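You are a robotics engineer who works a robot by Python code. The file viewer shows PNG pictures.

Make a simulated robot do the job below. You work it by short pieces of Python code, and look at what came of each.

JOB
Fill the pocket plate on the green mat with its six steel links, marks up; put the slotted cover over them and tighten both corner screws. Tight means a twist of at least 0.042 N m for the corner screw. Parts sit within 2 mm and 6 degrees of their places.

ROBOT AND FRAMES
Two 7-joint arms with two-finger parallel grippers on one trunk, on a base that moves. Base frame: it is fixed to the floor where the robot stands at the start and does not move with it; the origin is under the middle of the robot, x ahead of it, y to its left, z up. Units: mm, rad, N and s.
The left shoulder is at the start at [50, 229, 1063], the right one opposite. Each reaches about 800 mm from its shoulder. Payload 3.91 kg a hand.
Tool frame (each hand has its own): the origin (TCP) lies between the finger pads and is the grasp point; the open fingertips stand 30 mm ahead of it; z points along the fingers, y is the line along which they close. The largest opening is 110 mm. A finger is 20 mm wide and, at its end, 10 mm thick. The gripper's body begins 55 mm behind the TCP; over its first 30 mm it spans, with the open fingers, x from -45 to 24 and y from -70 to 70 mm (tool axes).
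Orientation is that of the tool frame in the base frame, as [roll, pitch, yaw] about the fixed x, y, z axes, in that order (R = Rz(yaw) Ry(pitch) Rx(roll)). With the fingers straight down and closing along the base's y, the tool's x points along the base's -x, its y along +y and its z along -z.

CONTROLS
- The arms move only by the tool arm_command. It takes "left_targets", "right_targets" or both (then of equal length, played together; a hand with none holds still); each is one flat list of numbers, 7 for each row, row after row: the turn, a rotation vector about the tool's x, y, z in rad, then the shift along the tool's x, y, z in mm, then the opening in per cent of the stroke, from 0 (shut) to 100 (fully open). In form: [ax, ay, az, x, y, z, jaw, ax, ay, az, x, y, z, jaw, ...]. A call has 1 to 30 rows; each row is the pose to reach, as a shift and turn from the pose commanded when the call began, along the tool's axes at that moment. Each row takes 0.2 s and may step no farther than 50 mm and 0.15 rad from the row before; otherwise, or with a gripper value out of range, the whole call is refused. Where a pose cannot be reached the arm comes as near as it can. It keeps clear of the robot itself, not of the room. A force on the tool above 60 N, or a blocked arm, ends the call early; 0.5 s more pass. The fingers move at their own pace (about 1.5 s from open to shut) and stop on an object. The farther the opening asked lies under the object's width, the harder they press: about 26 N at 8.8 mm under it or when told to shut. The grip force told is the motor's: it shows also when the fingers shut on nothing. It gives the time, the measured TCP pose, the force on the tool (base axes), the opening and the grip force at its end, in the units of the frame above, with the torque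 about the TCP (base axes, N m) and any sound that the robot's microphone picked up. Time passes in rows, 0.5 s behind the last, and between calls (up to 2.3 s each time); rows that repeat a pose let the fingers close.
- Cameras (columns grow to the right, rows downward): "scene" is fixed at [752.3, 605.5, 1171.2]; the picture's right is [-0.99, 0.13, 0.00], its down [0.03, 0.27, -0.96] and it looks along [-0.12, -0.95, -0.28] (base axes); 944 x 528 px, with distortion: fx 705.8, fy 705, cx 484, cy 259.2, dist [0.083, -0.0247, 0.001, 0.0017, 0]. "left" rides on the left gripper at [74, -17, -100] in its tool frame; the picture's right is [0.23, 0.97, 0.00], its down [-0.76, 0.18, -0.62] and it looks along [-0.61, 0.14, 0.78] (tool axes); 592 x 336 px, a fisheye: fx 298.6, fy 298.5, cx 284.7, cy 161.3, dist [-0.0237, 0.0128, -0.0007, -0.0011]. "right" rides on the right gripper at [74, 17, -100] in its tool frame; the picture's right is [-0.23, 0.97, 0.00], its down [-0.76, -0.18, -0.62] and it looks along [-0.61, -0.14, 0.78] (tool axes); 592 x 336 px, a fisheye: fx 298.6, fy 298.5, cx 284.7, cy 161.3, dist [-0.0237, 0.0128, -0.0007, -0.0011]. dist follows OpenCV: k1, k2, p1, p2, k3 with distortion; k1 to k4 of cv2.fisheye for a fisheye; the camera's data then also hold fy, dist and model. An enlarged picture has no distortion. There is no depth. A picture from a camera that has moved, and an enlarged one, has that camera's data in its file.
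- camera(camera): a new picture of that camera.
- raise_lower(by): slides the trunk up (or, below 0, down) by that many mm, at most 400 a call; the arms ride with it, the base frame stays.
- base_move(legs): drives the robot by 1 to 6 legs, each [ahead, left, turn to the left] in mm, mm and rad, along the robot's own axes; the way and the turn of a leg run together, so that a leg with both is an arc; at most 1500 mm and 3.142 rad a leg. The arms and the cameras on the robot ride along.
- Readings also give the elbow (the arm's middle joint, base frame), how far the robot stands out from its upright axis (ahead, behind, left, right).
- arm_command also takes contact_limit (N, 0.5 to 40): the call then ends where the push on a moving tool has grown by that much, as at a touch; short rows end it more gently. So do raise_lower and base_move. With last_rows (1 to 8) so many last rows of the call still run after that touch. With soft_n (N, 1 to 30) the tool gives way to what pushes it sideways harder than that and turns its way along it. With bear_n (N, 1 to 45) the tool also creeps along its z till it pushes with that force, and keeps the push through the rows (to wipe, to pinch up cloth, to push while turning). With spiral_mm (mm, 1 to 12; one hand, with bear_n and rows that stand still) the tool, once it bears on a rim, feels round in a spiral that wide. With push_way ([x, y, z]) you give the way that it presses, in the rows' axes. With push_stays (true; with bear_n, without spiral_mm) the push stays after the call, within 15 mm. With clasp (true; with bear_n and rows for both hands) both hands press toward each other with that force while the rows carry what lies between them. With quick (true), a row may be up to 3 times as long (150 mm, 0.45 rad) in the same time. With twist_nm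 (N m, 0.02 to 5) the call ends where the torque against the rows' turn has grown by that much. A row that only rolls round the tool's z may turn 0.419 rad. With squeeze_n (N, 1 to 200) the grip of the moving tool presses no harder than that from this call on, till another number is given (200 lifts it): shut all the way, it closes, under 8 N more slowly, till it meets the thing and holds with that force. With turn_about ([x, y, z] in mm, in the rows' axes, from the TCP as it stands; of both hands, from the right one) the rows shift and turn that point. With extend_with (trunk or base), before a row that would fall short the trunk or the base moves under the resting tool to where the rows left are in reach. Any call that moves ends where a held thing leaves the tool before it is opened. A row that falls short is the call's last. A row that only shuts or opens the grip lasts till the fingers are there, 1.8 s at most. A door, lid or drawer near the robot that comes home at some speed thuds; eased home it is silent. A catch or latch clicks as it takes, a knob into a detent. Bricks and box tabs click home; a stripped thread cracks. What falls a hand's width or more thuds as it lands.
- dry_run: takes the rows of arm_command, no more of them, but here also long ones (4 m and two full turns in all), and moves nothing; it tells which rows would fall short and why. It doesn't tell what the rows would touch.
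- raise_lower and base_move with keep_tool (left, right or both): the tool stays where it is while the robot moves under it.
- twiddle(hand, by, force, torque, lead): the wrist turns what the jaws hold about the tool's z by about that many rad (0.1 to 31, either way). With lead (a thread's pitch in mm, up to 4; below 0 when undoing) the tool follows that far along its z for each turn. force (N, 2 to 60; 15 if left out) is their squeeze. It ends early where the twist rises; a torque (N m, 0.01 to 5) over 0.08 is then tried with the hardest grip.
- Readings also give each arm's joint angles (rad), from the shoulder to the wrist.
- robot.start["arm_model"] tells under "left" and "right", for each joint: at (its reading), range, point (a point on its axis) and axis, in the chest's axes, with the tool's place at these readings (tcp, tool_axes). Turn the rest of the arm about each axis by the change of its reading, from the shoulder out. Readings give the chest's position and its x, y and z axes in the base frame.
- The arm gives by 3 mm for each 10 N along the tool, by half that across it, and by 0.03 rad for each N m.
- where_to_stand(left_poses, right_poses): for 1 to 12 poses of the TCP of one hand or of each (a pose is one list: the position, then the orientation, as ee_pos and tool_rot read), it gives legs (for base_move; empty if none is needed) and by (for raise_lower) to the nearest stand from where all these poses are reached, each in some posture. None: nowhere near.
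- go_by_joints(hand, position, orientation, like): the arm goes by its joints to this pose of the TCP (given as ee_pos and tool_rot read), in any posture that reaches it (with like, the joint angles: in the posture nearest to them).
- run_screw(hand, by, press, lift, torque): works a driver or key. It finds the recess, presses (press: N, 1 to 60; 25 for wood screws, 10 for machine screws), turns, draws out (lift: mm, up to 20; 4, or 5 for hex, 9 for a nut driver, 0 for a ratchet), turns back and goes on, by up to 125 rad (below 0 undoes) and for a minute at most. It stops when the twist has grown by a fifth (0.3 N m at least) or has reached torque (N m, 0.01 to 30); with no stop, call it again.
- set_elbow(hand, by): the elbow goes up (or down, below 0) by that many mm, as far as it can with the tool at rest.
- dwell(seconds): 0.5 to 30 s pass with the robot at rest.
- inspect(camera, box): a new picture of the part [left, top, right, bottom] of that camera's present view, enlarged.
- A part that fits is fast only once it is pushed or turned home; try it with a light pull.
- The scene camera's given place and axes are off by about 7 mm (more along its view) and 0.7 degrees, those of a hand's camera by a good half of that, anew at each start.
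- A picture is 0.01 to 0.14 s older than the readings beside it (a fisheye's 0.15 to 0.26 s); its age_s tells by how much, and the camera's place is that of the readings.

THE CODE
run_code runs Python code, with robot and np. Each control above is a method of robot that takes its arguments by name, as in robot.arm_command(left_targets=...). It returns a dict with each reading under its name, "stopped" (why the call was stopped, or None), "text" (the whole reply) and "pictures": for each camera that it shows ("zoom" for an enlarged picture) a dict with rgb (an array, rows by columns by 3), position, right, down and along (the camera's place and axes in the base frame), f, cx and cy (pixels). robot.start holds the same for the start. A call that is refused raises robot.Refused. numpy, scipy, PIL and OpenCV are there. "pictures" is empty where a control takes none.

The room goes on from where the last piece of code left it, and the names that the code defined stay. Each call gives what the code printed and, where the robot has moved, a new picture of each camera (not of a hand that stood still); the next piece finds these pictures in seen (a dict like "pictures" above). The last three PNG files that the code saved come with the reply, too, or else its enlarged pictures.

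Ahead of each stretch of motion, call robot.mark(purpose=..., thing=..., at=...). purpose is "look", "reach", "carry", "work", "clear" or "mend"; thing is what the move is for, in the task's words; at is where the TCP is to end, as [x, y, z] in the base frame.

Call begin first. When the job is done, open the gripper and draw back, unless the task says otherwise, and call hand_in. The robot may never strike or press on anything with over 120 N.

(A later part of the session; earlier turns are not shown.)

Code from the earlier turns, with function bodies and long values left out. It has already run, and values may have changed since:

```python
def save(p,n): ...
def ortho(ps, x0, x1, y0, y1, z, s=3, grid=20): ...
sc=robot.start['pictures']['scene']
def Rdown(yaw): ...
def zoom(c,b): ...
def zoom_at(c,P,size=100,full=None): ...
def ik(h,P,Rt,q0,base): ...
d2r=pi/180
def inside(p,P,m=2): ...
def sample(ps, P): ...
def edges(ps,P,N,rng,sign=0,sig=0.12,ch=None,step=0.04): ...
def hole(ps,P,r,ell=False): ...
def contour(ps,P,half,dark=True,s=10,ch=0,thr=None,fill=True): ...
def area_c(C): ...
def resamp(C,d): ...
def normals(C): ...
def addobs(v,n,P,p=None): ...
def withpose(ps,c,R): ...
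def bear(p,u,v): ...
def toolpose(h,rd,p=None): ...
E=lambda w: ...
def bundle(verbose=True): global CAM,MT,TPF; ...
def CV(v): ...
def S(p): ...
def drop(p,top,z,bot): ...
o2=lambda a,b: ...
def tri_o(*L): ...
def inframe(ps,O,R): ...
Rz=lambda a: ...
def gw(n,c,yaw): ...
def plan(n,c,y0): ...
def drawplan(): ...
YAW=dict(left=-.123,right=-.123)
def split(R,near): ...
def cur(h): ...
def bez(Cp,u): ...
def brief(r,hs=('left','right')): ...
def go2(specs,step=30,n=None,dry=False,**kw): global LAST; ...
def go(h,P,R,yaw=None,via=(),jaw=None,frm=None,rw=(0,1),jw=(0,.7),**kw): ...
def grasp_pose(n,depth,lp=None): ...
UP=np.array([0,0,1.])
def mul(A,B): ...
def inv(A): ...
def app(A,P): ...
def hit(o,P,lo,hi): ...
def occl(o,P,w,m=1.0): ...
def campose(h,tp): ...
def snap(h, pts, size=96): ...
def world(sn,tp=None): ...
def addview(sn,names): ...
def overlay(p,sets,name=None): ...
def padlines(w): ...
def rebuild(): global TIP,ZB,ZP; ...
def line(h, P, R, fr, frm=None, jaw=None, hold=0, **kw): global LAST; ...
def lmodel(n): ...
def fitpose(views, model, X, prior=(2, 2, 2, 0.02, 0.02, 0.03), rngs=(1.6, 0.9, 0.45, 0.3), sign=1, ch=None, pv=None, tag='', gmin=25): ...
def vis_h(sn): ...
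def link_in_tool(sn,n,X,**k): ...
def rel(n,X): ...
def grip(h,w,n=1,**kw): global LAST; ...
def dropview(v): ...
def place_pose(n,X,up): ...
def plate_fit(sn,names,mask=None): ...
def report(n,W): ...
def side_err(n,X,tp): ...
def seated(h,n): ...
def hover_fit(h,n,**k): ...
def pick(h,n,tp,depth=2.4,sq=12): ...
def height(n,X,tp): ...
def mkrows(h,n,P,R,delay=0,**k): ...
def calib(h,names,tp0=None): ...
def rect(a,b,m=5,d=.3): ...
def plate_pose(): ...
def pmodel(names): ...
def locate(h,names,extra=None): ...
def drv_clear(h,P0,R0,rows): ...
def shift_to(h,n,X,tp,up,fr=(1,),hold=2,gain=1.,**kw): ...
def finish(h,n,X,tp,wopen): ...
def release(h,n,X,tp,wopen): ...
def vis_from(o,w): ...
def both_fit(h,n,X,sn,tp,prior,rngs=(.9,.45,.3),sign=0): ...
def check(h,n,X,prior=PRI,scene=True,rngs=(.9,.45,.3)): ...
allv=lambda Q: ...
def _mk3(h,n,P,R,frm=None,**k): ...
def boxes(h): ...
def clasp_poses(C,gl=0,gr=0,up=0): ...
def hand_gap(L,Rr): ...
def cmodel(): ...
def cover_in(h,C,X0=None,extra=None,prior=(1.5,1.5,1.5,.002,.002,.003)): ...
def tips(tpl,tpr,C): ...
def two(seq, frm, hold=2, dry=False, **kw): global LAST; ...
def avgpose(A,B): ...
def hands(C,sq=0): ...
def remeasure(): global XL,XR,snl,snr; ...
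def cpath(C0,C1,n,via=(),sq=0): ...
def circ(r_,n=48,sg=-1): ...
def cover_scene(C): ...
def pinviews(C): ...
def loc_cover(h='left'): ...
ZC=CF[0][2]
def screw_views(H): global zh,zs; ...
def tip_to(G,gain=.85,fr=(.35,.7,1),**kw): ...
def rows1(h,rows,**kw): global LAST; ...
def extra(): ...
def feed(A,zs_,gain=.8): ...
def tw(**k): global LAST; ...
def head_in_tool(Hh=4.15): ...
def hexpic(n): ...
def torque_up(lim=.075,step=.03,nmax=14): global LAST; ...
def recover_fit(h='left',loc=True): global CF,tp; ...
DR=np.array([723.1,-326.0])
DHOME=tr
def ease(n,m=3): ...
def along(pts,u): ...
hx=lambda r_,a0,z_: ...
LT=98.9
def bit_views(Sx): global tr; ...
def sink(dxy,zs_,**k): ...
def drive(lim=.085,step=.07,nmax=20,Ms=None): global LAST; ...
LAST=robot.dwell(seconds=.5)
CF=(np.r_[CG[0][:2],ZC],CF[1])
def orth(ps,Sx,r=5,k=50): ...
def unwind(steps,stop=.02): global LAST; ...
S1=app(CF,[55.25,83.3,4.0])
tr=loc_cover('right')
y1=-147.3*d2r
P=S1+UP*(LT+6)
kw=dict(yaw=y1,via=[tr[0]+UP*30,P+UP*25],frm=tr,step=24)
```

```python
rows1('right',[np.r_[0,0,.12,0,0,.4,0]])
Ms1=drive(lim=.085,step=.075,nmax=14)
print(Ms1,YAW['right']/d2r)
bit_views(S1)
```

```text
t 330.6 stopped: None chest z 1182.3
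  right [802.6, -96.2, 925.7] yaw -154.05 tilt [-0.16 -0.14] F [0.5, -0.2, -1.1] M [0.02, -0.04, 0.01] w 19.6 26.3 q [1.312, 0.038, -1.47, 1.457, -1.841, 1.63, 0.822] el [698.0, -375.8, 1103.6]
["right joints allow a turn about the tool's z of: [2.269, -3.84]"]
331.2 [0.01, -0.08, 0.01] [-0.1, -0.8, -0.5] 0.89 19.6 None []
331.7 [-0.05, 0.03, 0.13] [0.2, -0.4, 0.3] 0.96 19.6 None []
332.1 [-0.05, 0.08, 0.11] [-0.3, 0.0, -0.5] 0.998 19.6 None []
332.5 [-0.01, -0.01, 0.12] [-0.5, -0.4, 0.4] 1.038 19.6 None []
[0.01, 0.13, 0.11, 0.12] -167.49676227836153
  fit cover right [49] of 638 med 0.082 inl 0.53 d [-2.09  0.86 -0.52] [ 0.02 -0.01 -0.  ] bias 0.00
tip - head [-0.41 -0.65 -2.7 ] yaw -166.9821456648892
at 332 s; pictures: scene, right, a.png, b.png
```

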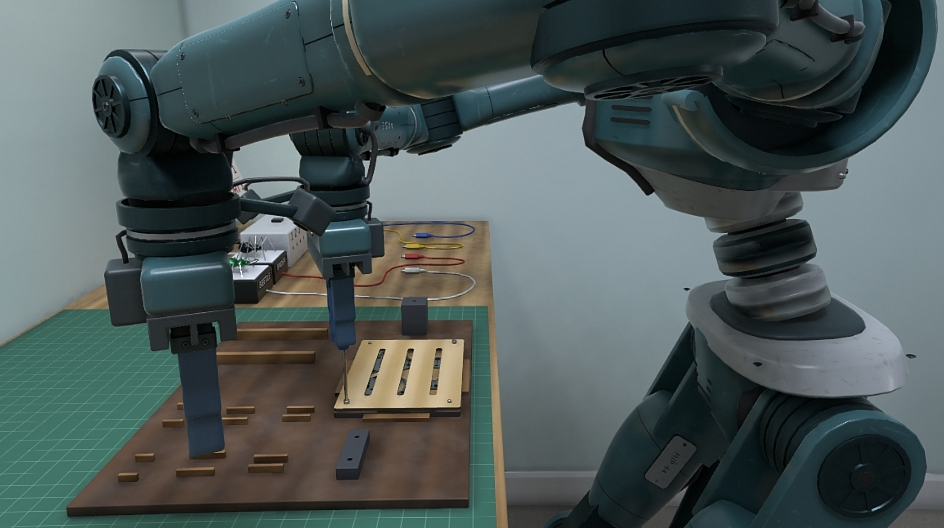

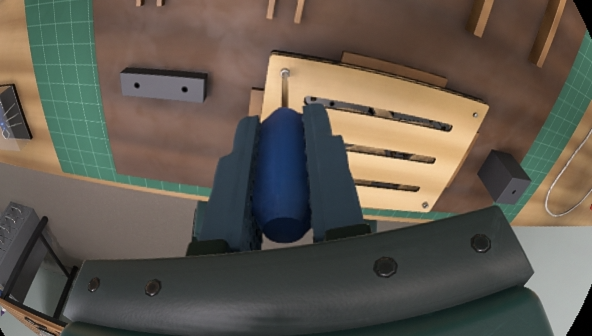

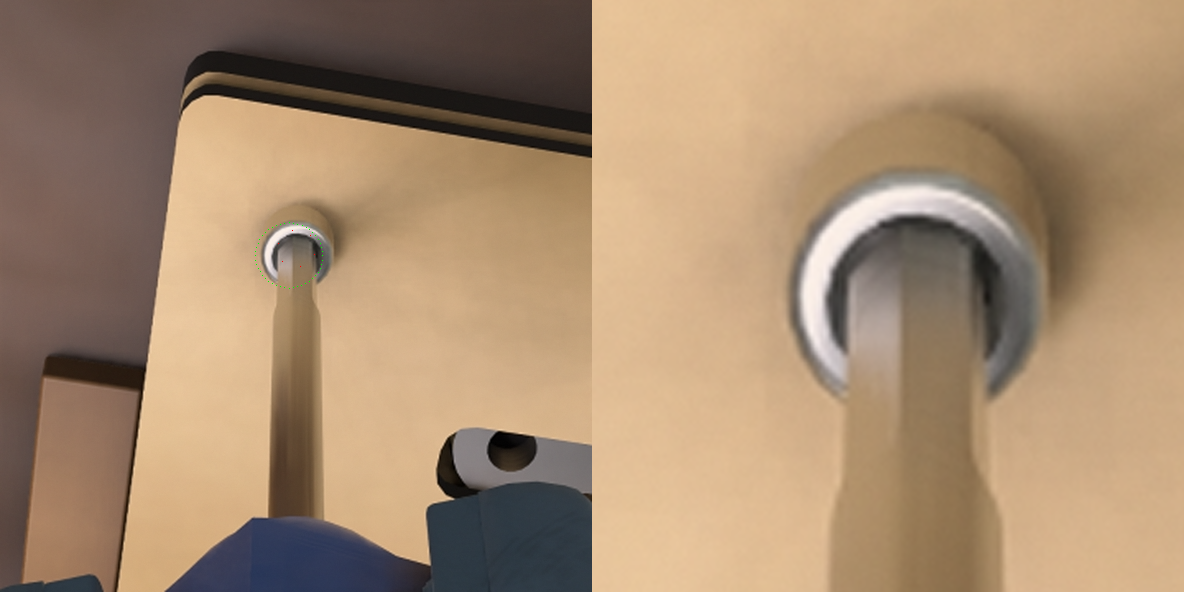

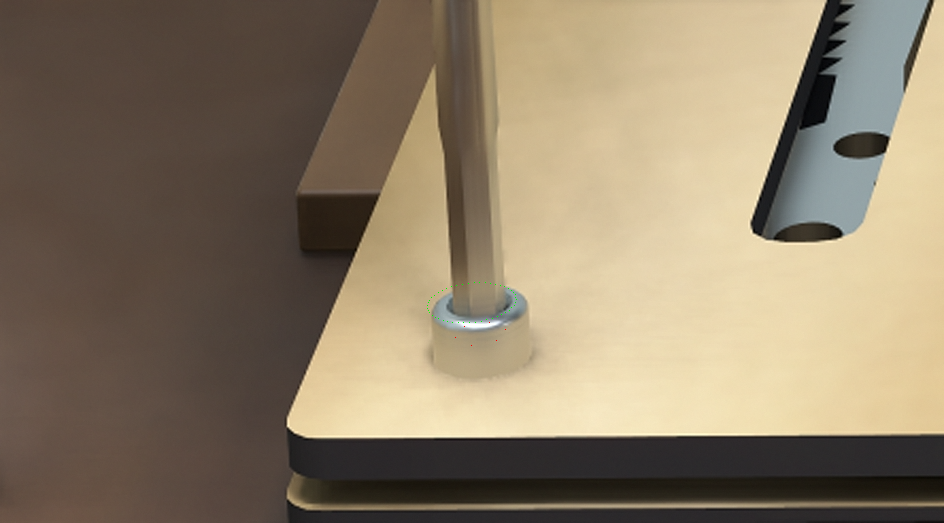

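```python
recover_fit('right',loc=False)
S1=app(CF,[55.25,83.3,4.0])
robot.mark(purpose='clear',thing='corner screw',at=[float(x) for x in S1+UP*(LT+3)])
unwind([.08,.04,.03,.03],stop=.015)
```

```text
fit cover [559] of 638 med 0.023 inl 0.94 d [-0.53  0.05  0.01] [0.02 0.   0.04] bias 0.03
  fit cover [549] of 638 med 0.020 inl 0.99 d [ 0.   -0.01  0.01] [ 0.02 -0.   -0.  ] bias 0.03
cover vs first plate place [-2.07 -0.47  0.55] [ 0.02 -0.    0.06] at screws [-2.16 -0.41 -1.98 -0.53]
333.0 [0.0, -0.03, -0.02] [0.0, -0.2, 0.6] 0.965 19.6
at 333 s; pictures: scene, right, c.png
```

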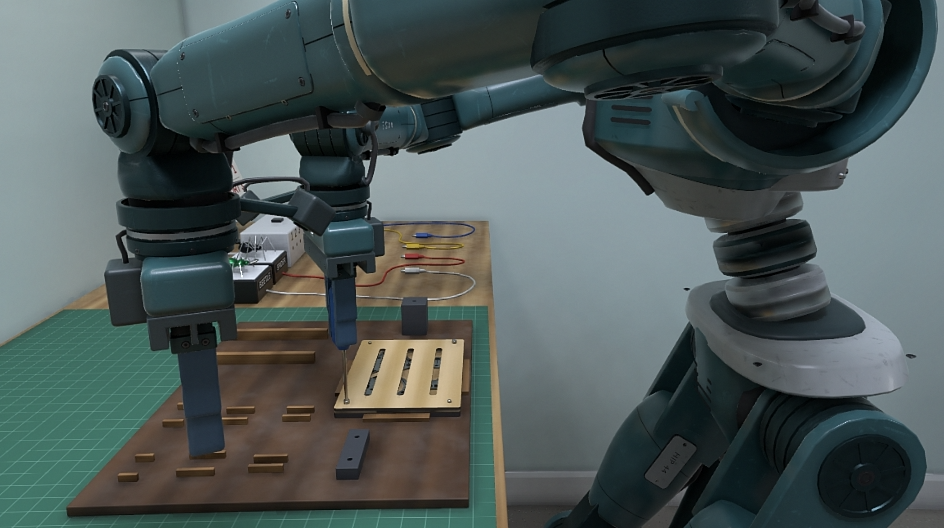

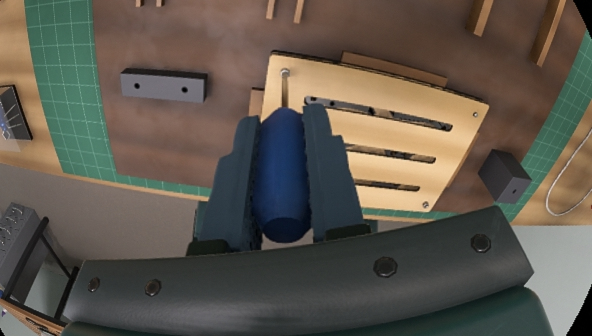

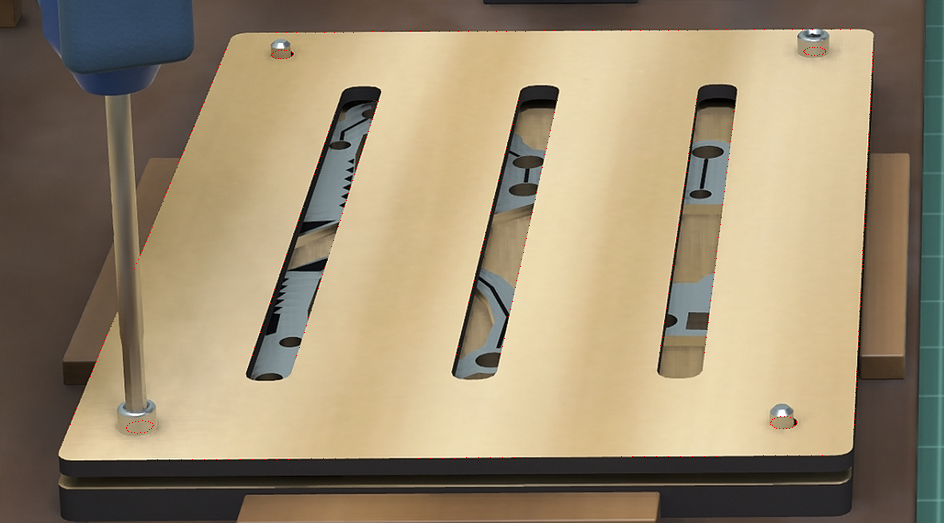

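```python
rows1('right',[np.r_[0,0,-a,0,0,-z_,0] for a,z_ in [(.03,.5),(.04,1.8),(.04,3.4),(.04,5.3),(.04,5.3),(.04,5.3)]],contact_limit=2.2)
print(LAST.get('right_mean force'))
bit_views(S1)
```

```text
t 334.3 stopped: None chest z 1182.3
  right [804.2, -97.4, 932.0] yaw -160.52 tilt [-0.05  0.04] F [0.7, -0.5, -0.3] M [0.03, 0.02, -0.01] w 19.6 26.1 q [1.316, 0.038, -1.456, 1.457, -1.836, 1.644, 0.932] el [696.2, -375.8, 1106.0]
['left_mean force: [0.21, -0.03, -0.01]', "right joints allow a turn about the tool's z of: [2.269, -3.84]"]
[0.19, 0.24, -0.38]
  fit cover right [318] of 638 med 0.013 inl 0.99 d [-0.3  -0.44 -0.46] [-0.02 -0.06  0.05] bias 0.02
tip - head [ 0.04 -0.28  3.25] yaw -160.5912606610069
at 334 s; pictures: scene, right, a.png, b.png
```

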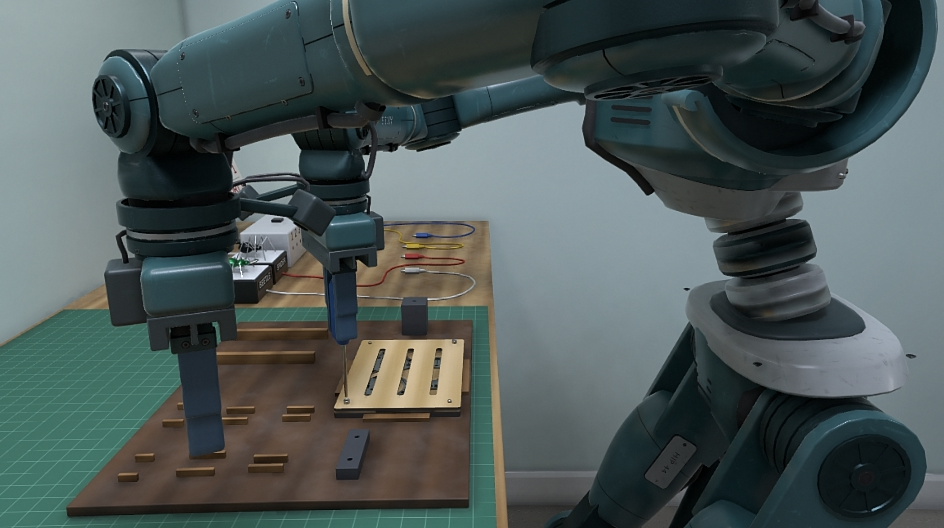

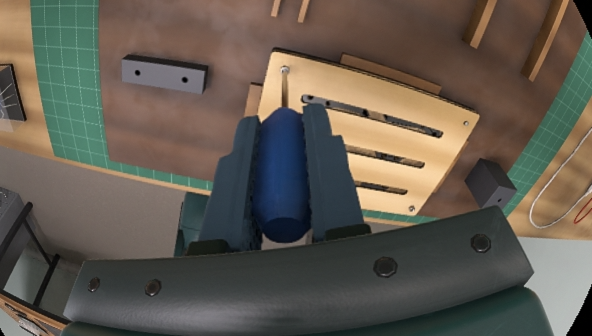

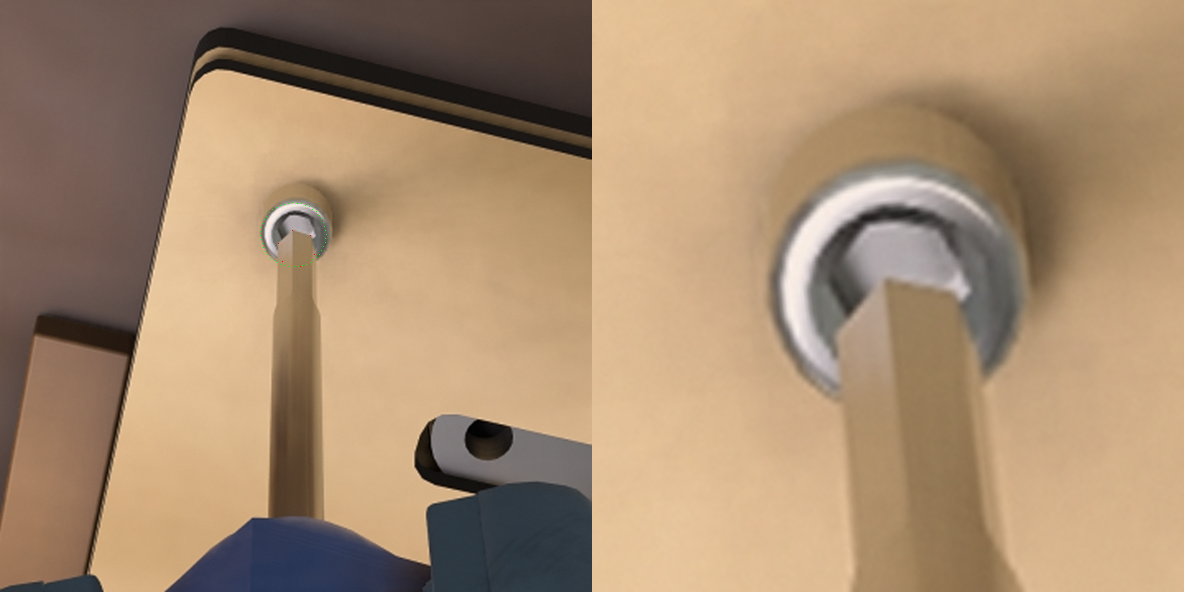

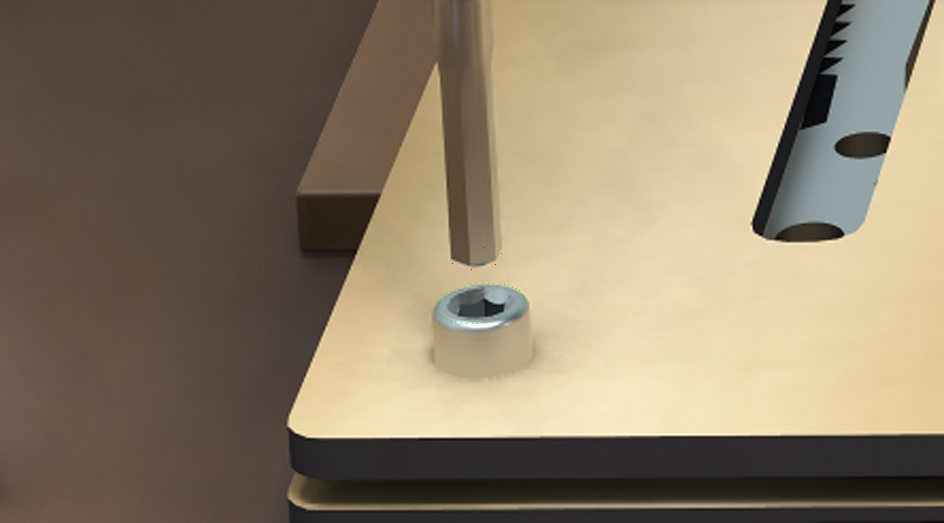

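```python
print(DR,DHOME)
ZH=859.8
H0=np.r_[DR[:2],ZH]
pf=withpose(robot.camera(camera='right')['pictures']['right'],*campose('right',tr))
zb=withpose(zoom_at('right',H0,60,pf),*campose('right',tr))
zs=S(zoom_at('scene',H0,60,S(sc)))
save(np.hstack([ortho([p],H0[0]-22,H0[0]+22.001,H0[1]-22,H0[1]+22.001,ZH,14,5) for p in (zb,zs)]),'a.png');save(zs,'b.png')
```

```text
[ 723.1 -326. ] (array([ 723.02, -326.48,  913.74]), array([[ 0.99, -0.13,  0.  ],
       [-0.13, -0.99, -0.  ],
       [ 0.  ,  0.  , -1.  ]]))
at 334 s; pictures: a.png, b.png
```

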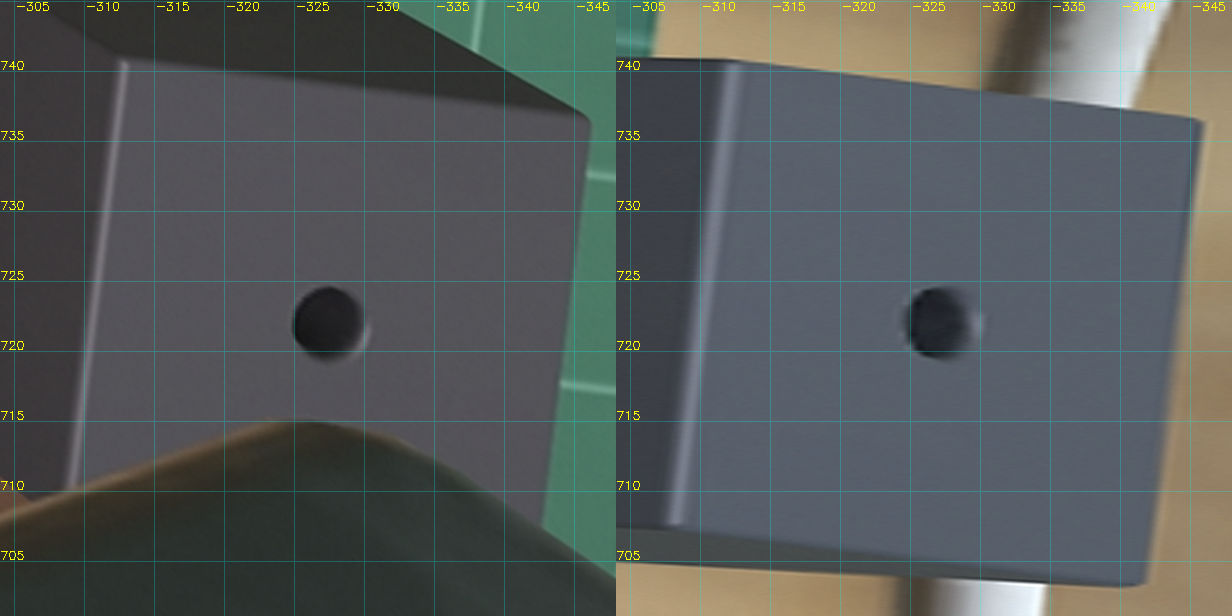

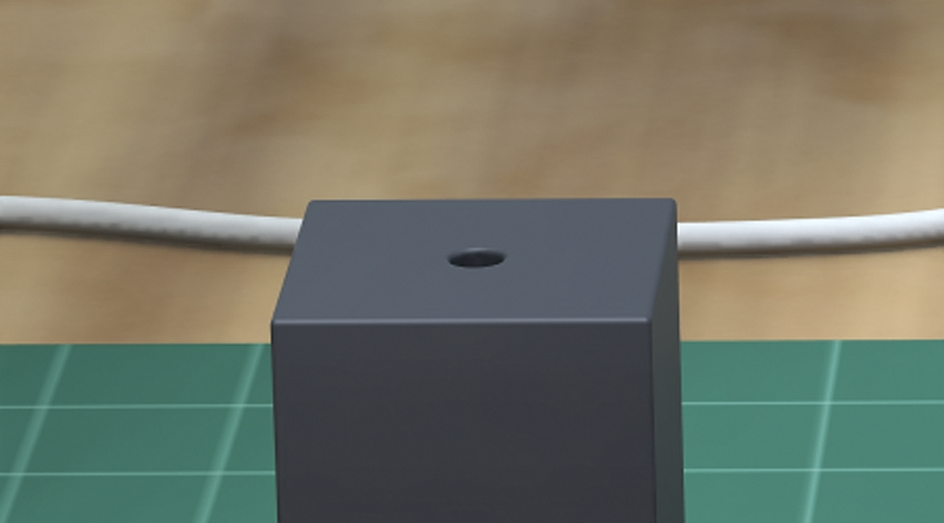

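```python
H=np.array([721.9,-327.3,ZH]);yh=-187.4*d2r
P=H+UP*(LT+6)
kw=dict(yaw=yh,via=[tr[0]+UP*55,P+UP*28],frm=tr,step=27)
go('right',P,Rdown(yh),dry=True,**kw)
robot.mark(purpose='carry',thing='driver back to its holder',at=[float(x) for x in np.r_[H[:2],DHOME[0][2]]])
go('right',P,Rdown(yh),**kw)
bit_views(H)
```

```text
15 [(np.float64(26.543070480638136), np.float64(0.046784215621466244))] every row is in reach
t 337.4 stopped: None chest z 1182.3
  right [722.3, -326.7, 965.7] yaw -186.99 tilt [-0.2   0.08] F [0.4, -0.6, -0.8] M [0.0, -0.02, 0.0] w 19.6 26.0 q [1.248, 0.836, -1.302, 2.147, -1.74, 1.712, 1.269] el [582.7, -590.3, 1118.2]
  fit cover right [505] of 638 med 0.010 inl 0.99 d [-1.52  0.27  0.81] [-0.03  0.04 -0.  ] bias 0.02
tip - head [-0.14 -0.29  5.83] yaw -186.97365591575254
at 337 s; pictures: scene, right, a.png, b.png
```

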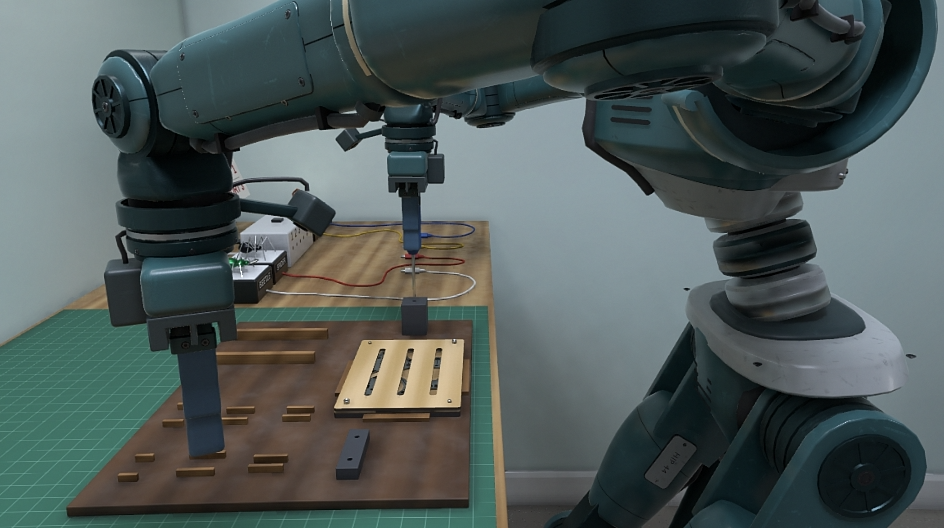

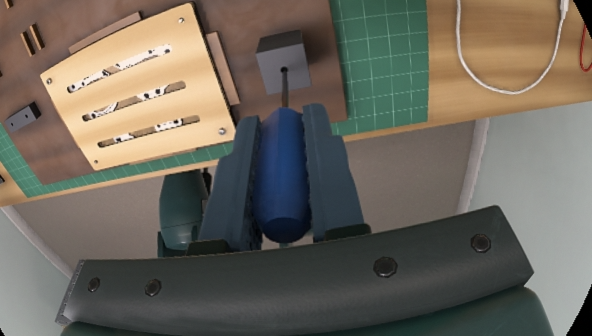

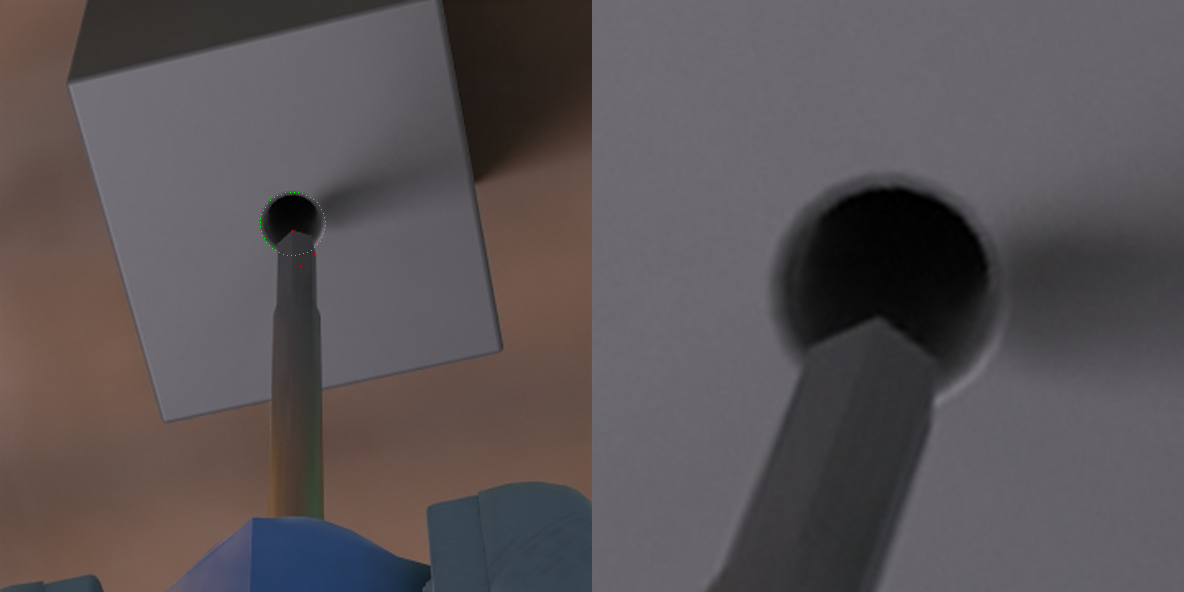

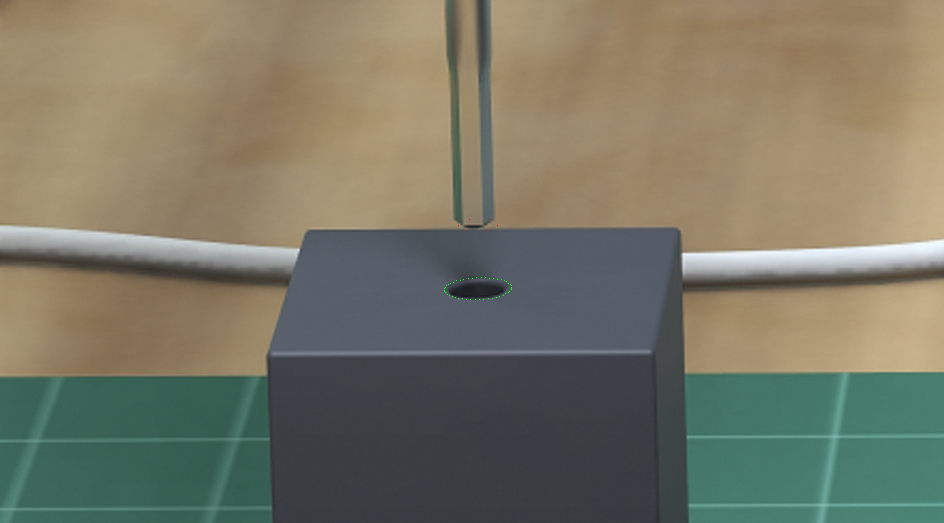

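```python
dz=tr[0][2]-DHOME[0][2];print(dz)
sink((0,.2),[3,7,12,17,22,27,32,37,42,46,48.8,dz-.2,dz-.2,dz-.2],contact_limit=3.5)
print(LAST.get('right_mean force'))
tr=loc_cover('right');print(tr[0]-H, tr[0][2]-DHOME[0][2])
save(zoom_at('scene',H+UP*15,120,S(sc)),'a.png')
```

```text
50.7901323964918
t 340.4 stopped: None chest z 1182.3
  right [722.1, -326.5, 913.1] yaw -186.99 tilt [-0.2   0.08] F [-0.3, 0.5, 0.9] M [-0.01, -0.01, -0.03] w 19.6 26.0 q [1.152, 0.833, -1.367, 2.114, -1.868, 1.621, 1.243] el [575.7, -586.1, 1095.3]
['left_mean force: [0.12, 0.07, -0.23]', "right joints allow a turn about the tool's z of: [1.745, -4.189]"]
[-0.35, -0.38, 0.44]
  fit cover right [503] of 638 med 0.025 inl 0.99 d [-1.08 -0.25 -0.24] [-0.03  0.06 -0.04] bias 0.02
[ 0.35  0.63 53.85] -0.09515274427121767
at 340 s; pictures: scene, right, a.png
```

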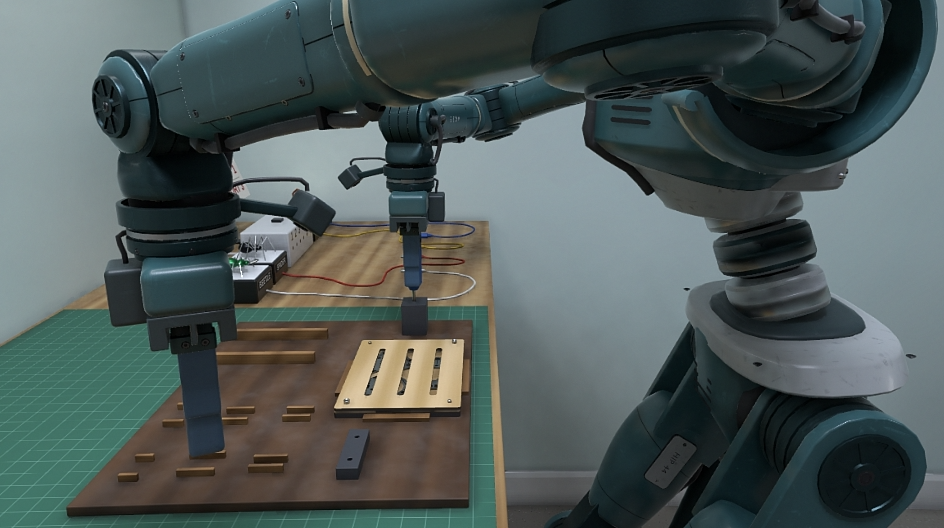

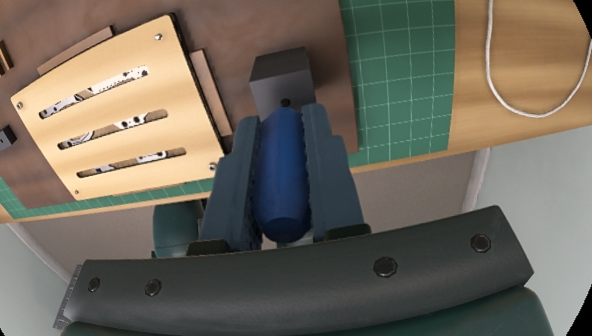

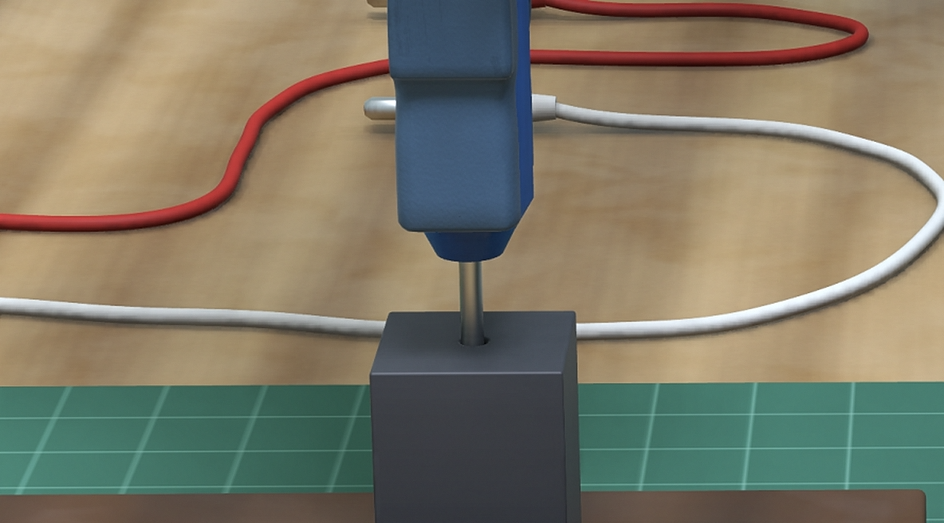

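```python
Pc,Rc=cur('right')
robot.mark(purpose='clear',thing='driver',at=[float(x) for x in Pc+UP*115])
j=46/1.1
rows=[np.r_[0,0,0,0,0,0,j]]+[np.r_[0,0,0,Rc.T@UP*z_,j] for z_ in (6,20,42,68,92,108,115)]
print(robot.dry_run(right_targets=[float(x) for x in np.ravel(rows)])['text'])
rows1('right',rows)
recover_fit('right',loc=False)
tr=loc_cover('right')
pf=withpose(robot.camera(camera='right')['pictures']['right'],*campose('right',tr))
zb=withpose(zoom_at('right',CF[0],190,pf),*campose('right',tr))
save(ortho([zb],CF[0][0]-90,CF[0][0]+90,CF[0][1]-115,CF[0][1]+115,ZC,4.5,0),'a.png')
save(zoom('scene',[300,225,560,370]),'b.png')
```

```text
every row is in reach
t 342.8 stopped: None chest z 1181.4
  right [722.5, -326.3, 1028.4] yaw -186.99 tilt [-0.2   0.08] F [0.9, 0.6, 0.0] M [0.01, 0.04, 0.0] w 45.4 0.3 q [1.431, 0.829, -1.279, 2.14, -1.55, 1.784, 1.299] el [592.3, -589.4, 1151.9]
["right joints allow a turn about the tool's z of: [1.571, -4.189]"]
  fit cover [580] of 638 med 0.026 inl 0.96 d [-0.06 -0.01  0.01] [ 0.02 -0.    0.01] bias 0.03
  fit cover [573] of 638 med 0.026 inl 0.99 d [ 0.   -0.01  0.01] [ 0.02 -0.    0.  ] bias 0.03
cover vs first plate place [-2.12 -0.48  0.55] [ 0.02 -0.    0.07] at screws [-2.23 -0.42 -2.02 -0.55]
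  fit cover right [511] of 638 med 0.019 inl 0.98 d [-0.57 -0.03  3.07] [-0.04  0.13 -0.09] bias 0.02
at 343 s; pictures: scene, right, c.png, a.png, b.png
```

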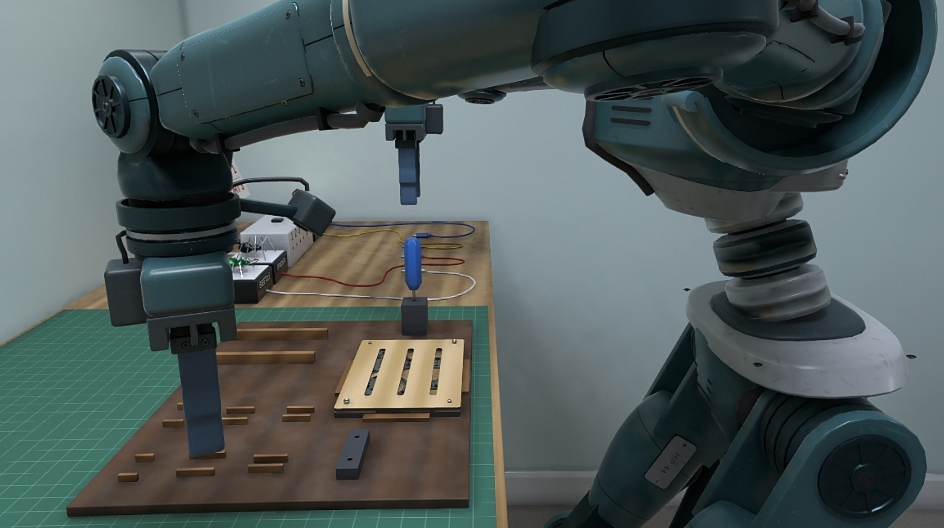

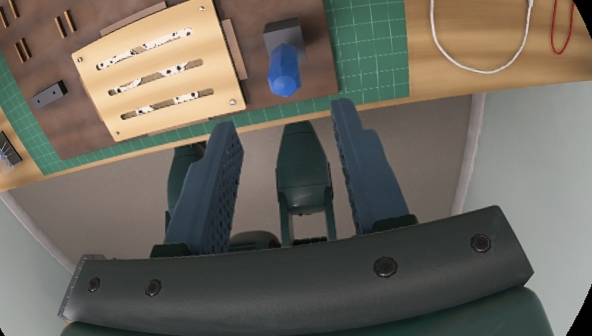

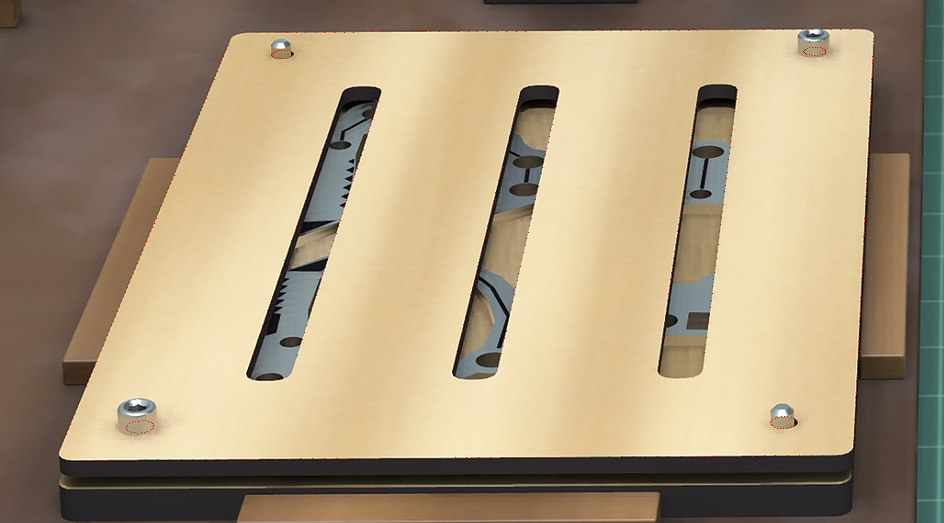

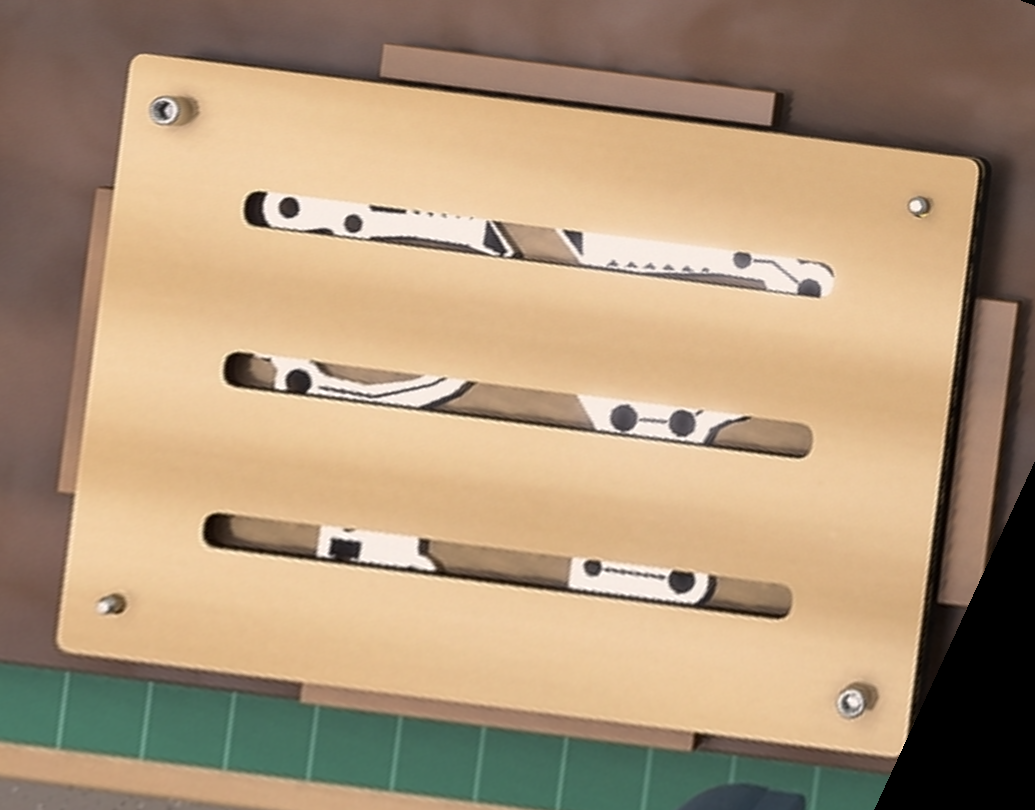

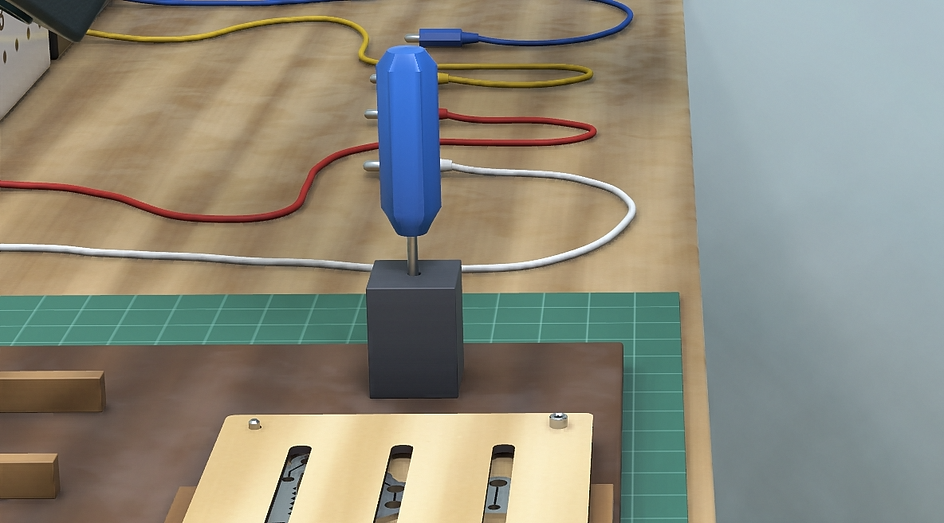

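```python
now=robot.camera(camera='scene')['pictures']['scene']
save(np.vstack([robot.start['pictures']['scene']['rgb'],now['rgb']]),'a.png')
S2=app(CF,[-54.85,-82.8,4.0]);S1=app(CF,[55.25,83.3,4.0])
save(np.vstack([zoom_at('scene',s_-UP*4,36,S(sc))['rgb'] for s_ in (S1,S2)]),'b.png')
```

```text
at 343 s; pictures: a.png, b.png
```

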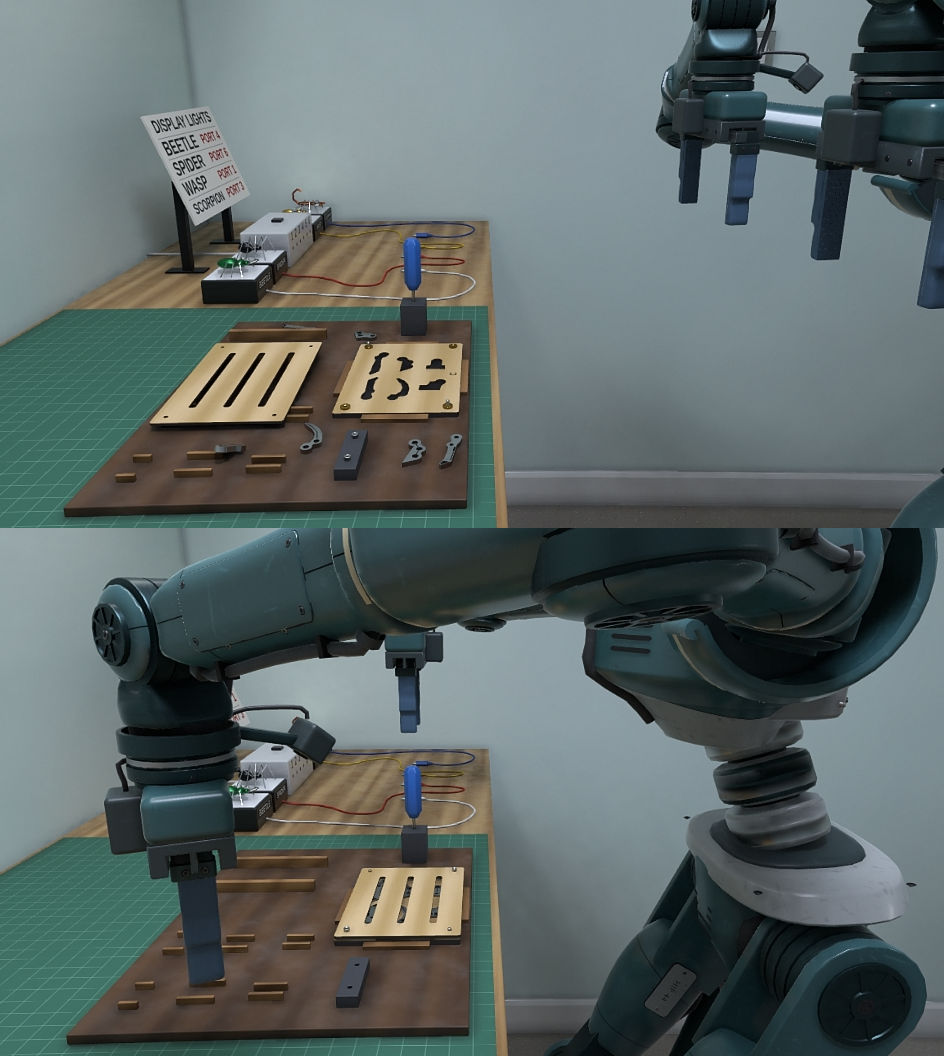

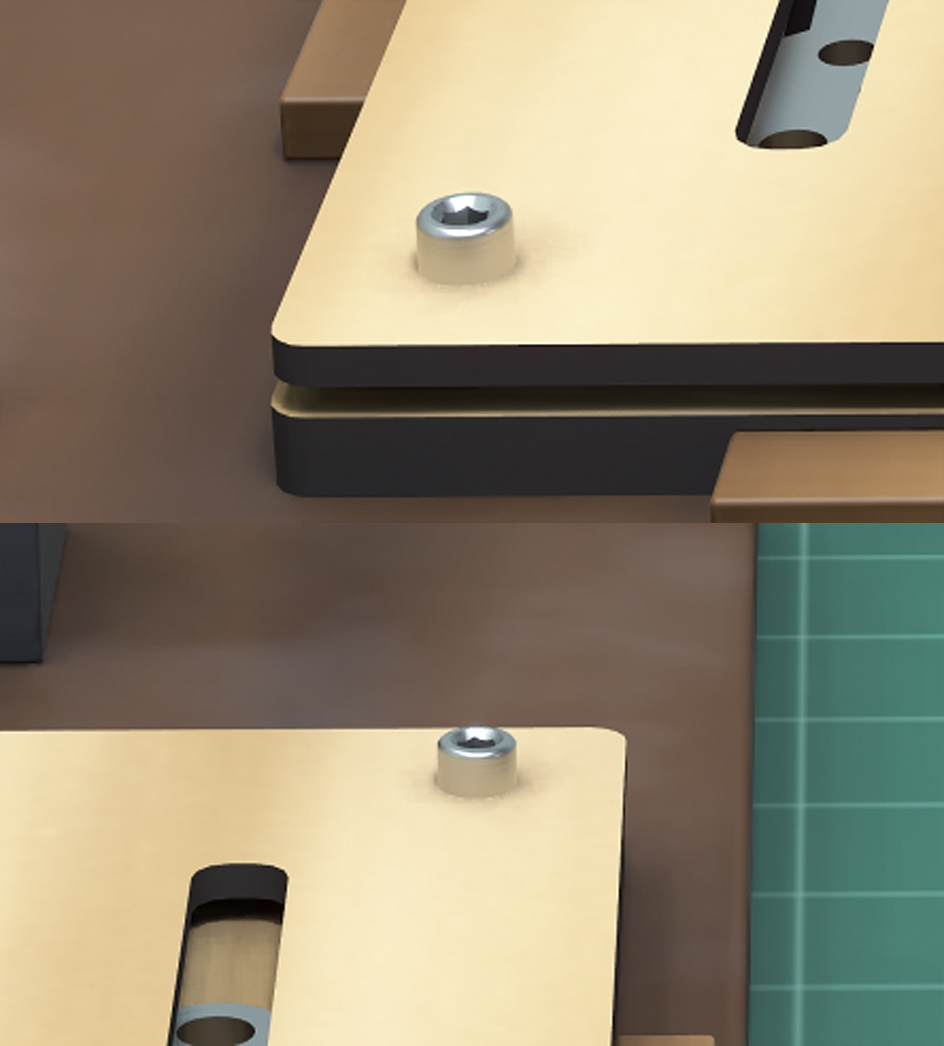

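Request:
hand_in()

```text
Handed in.
```

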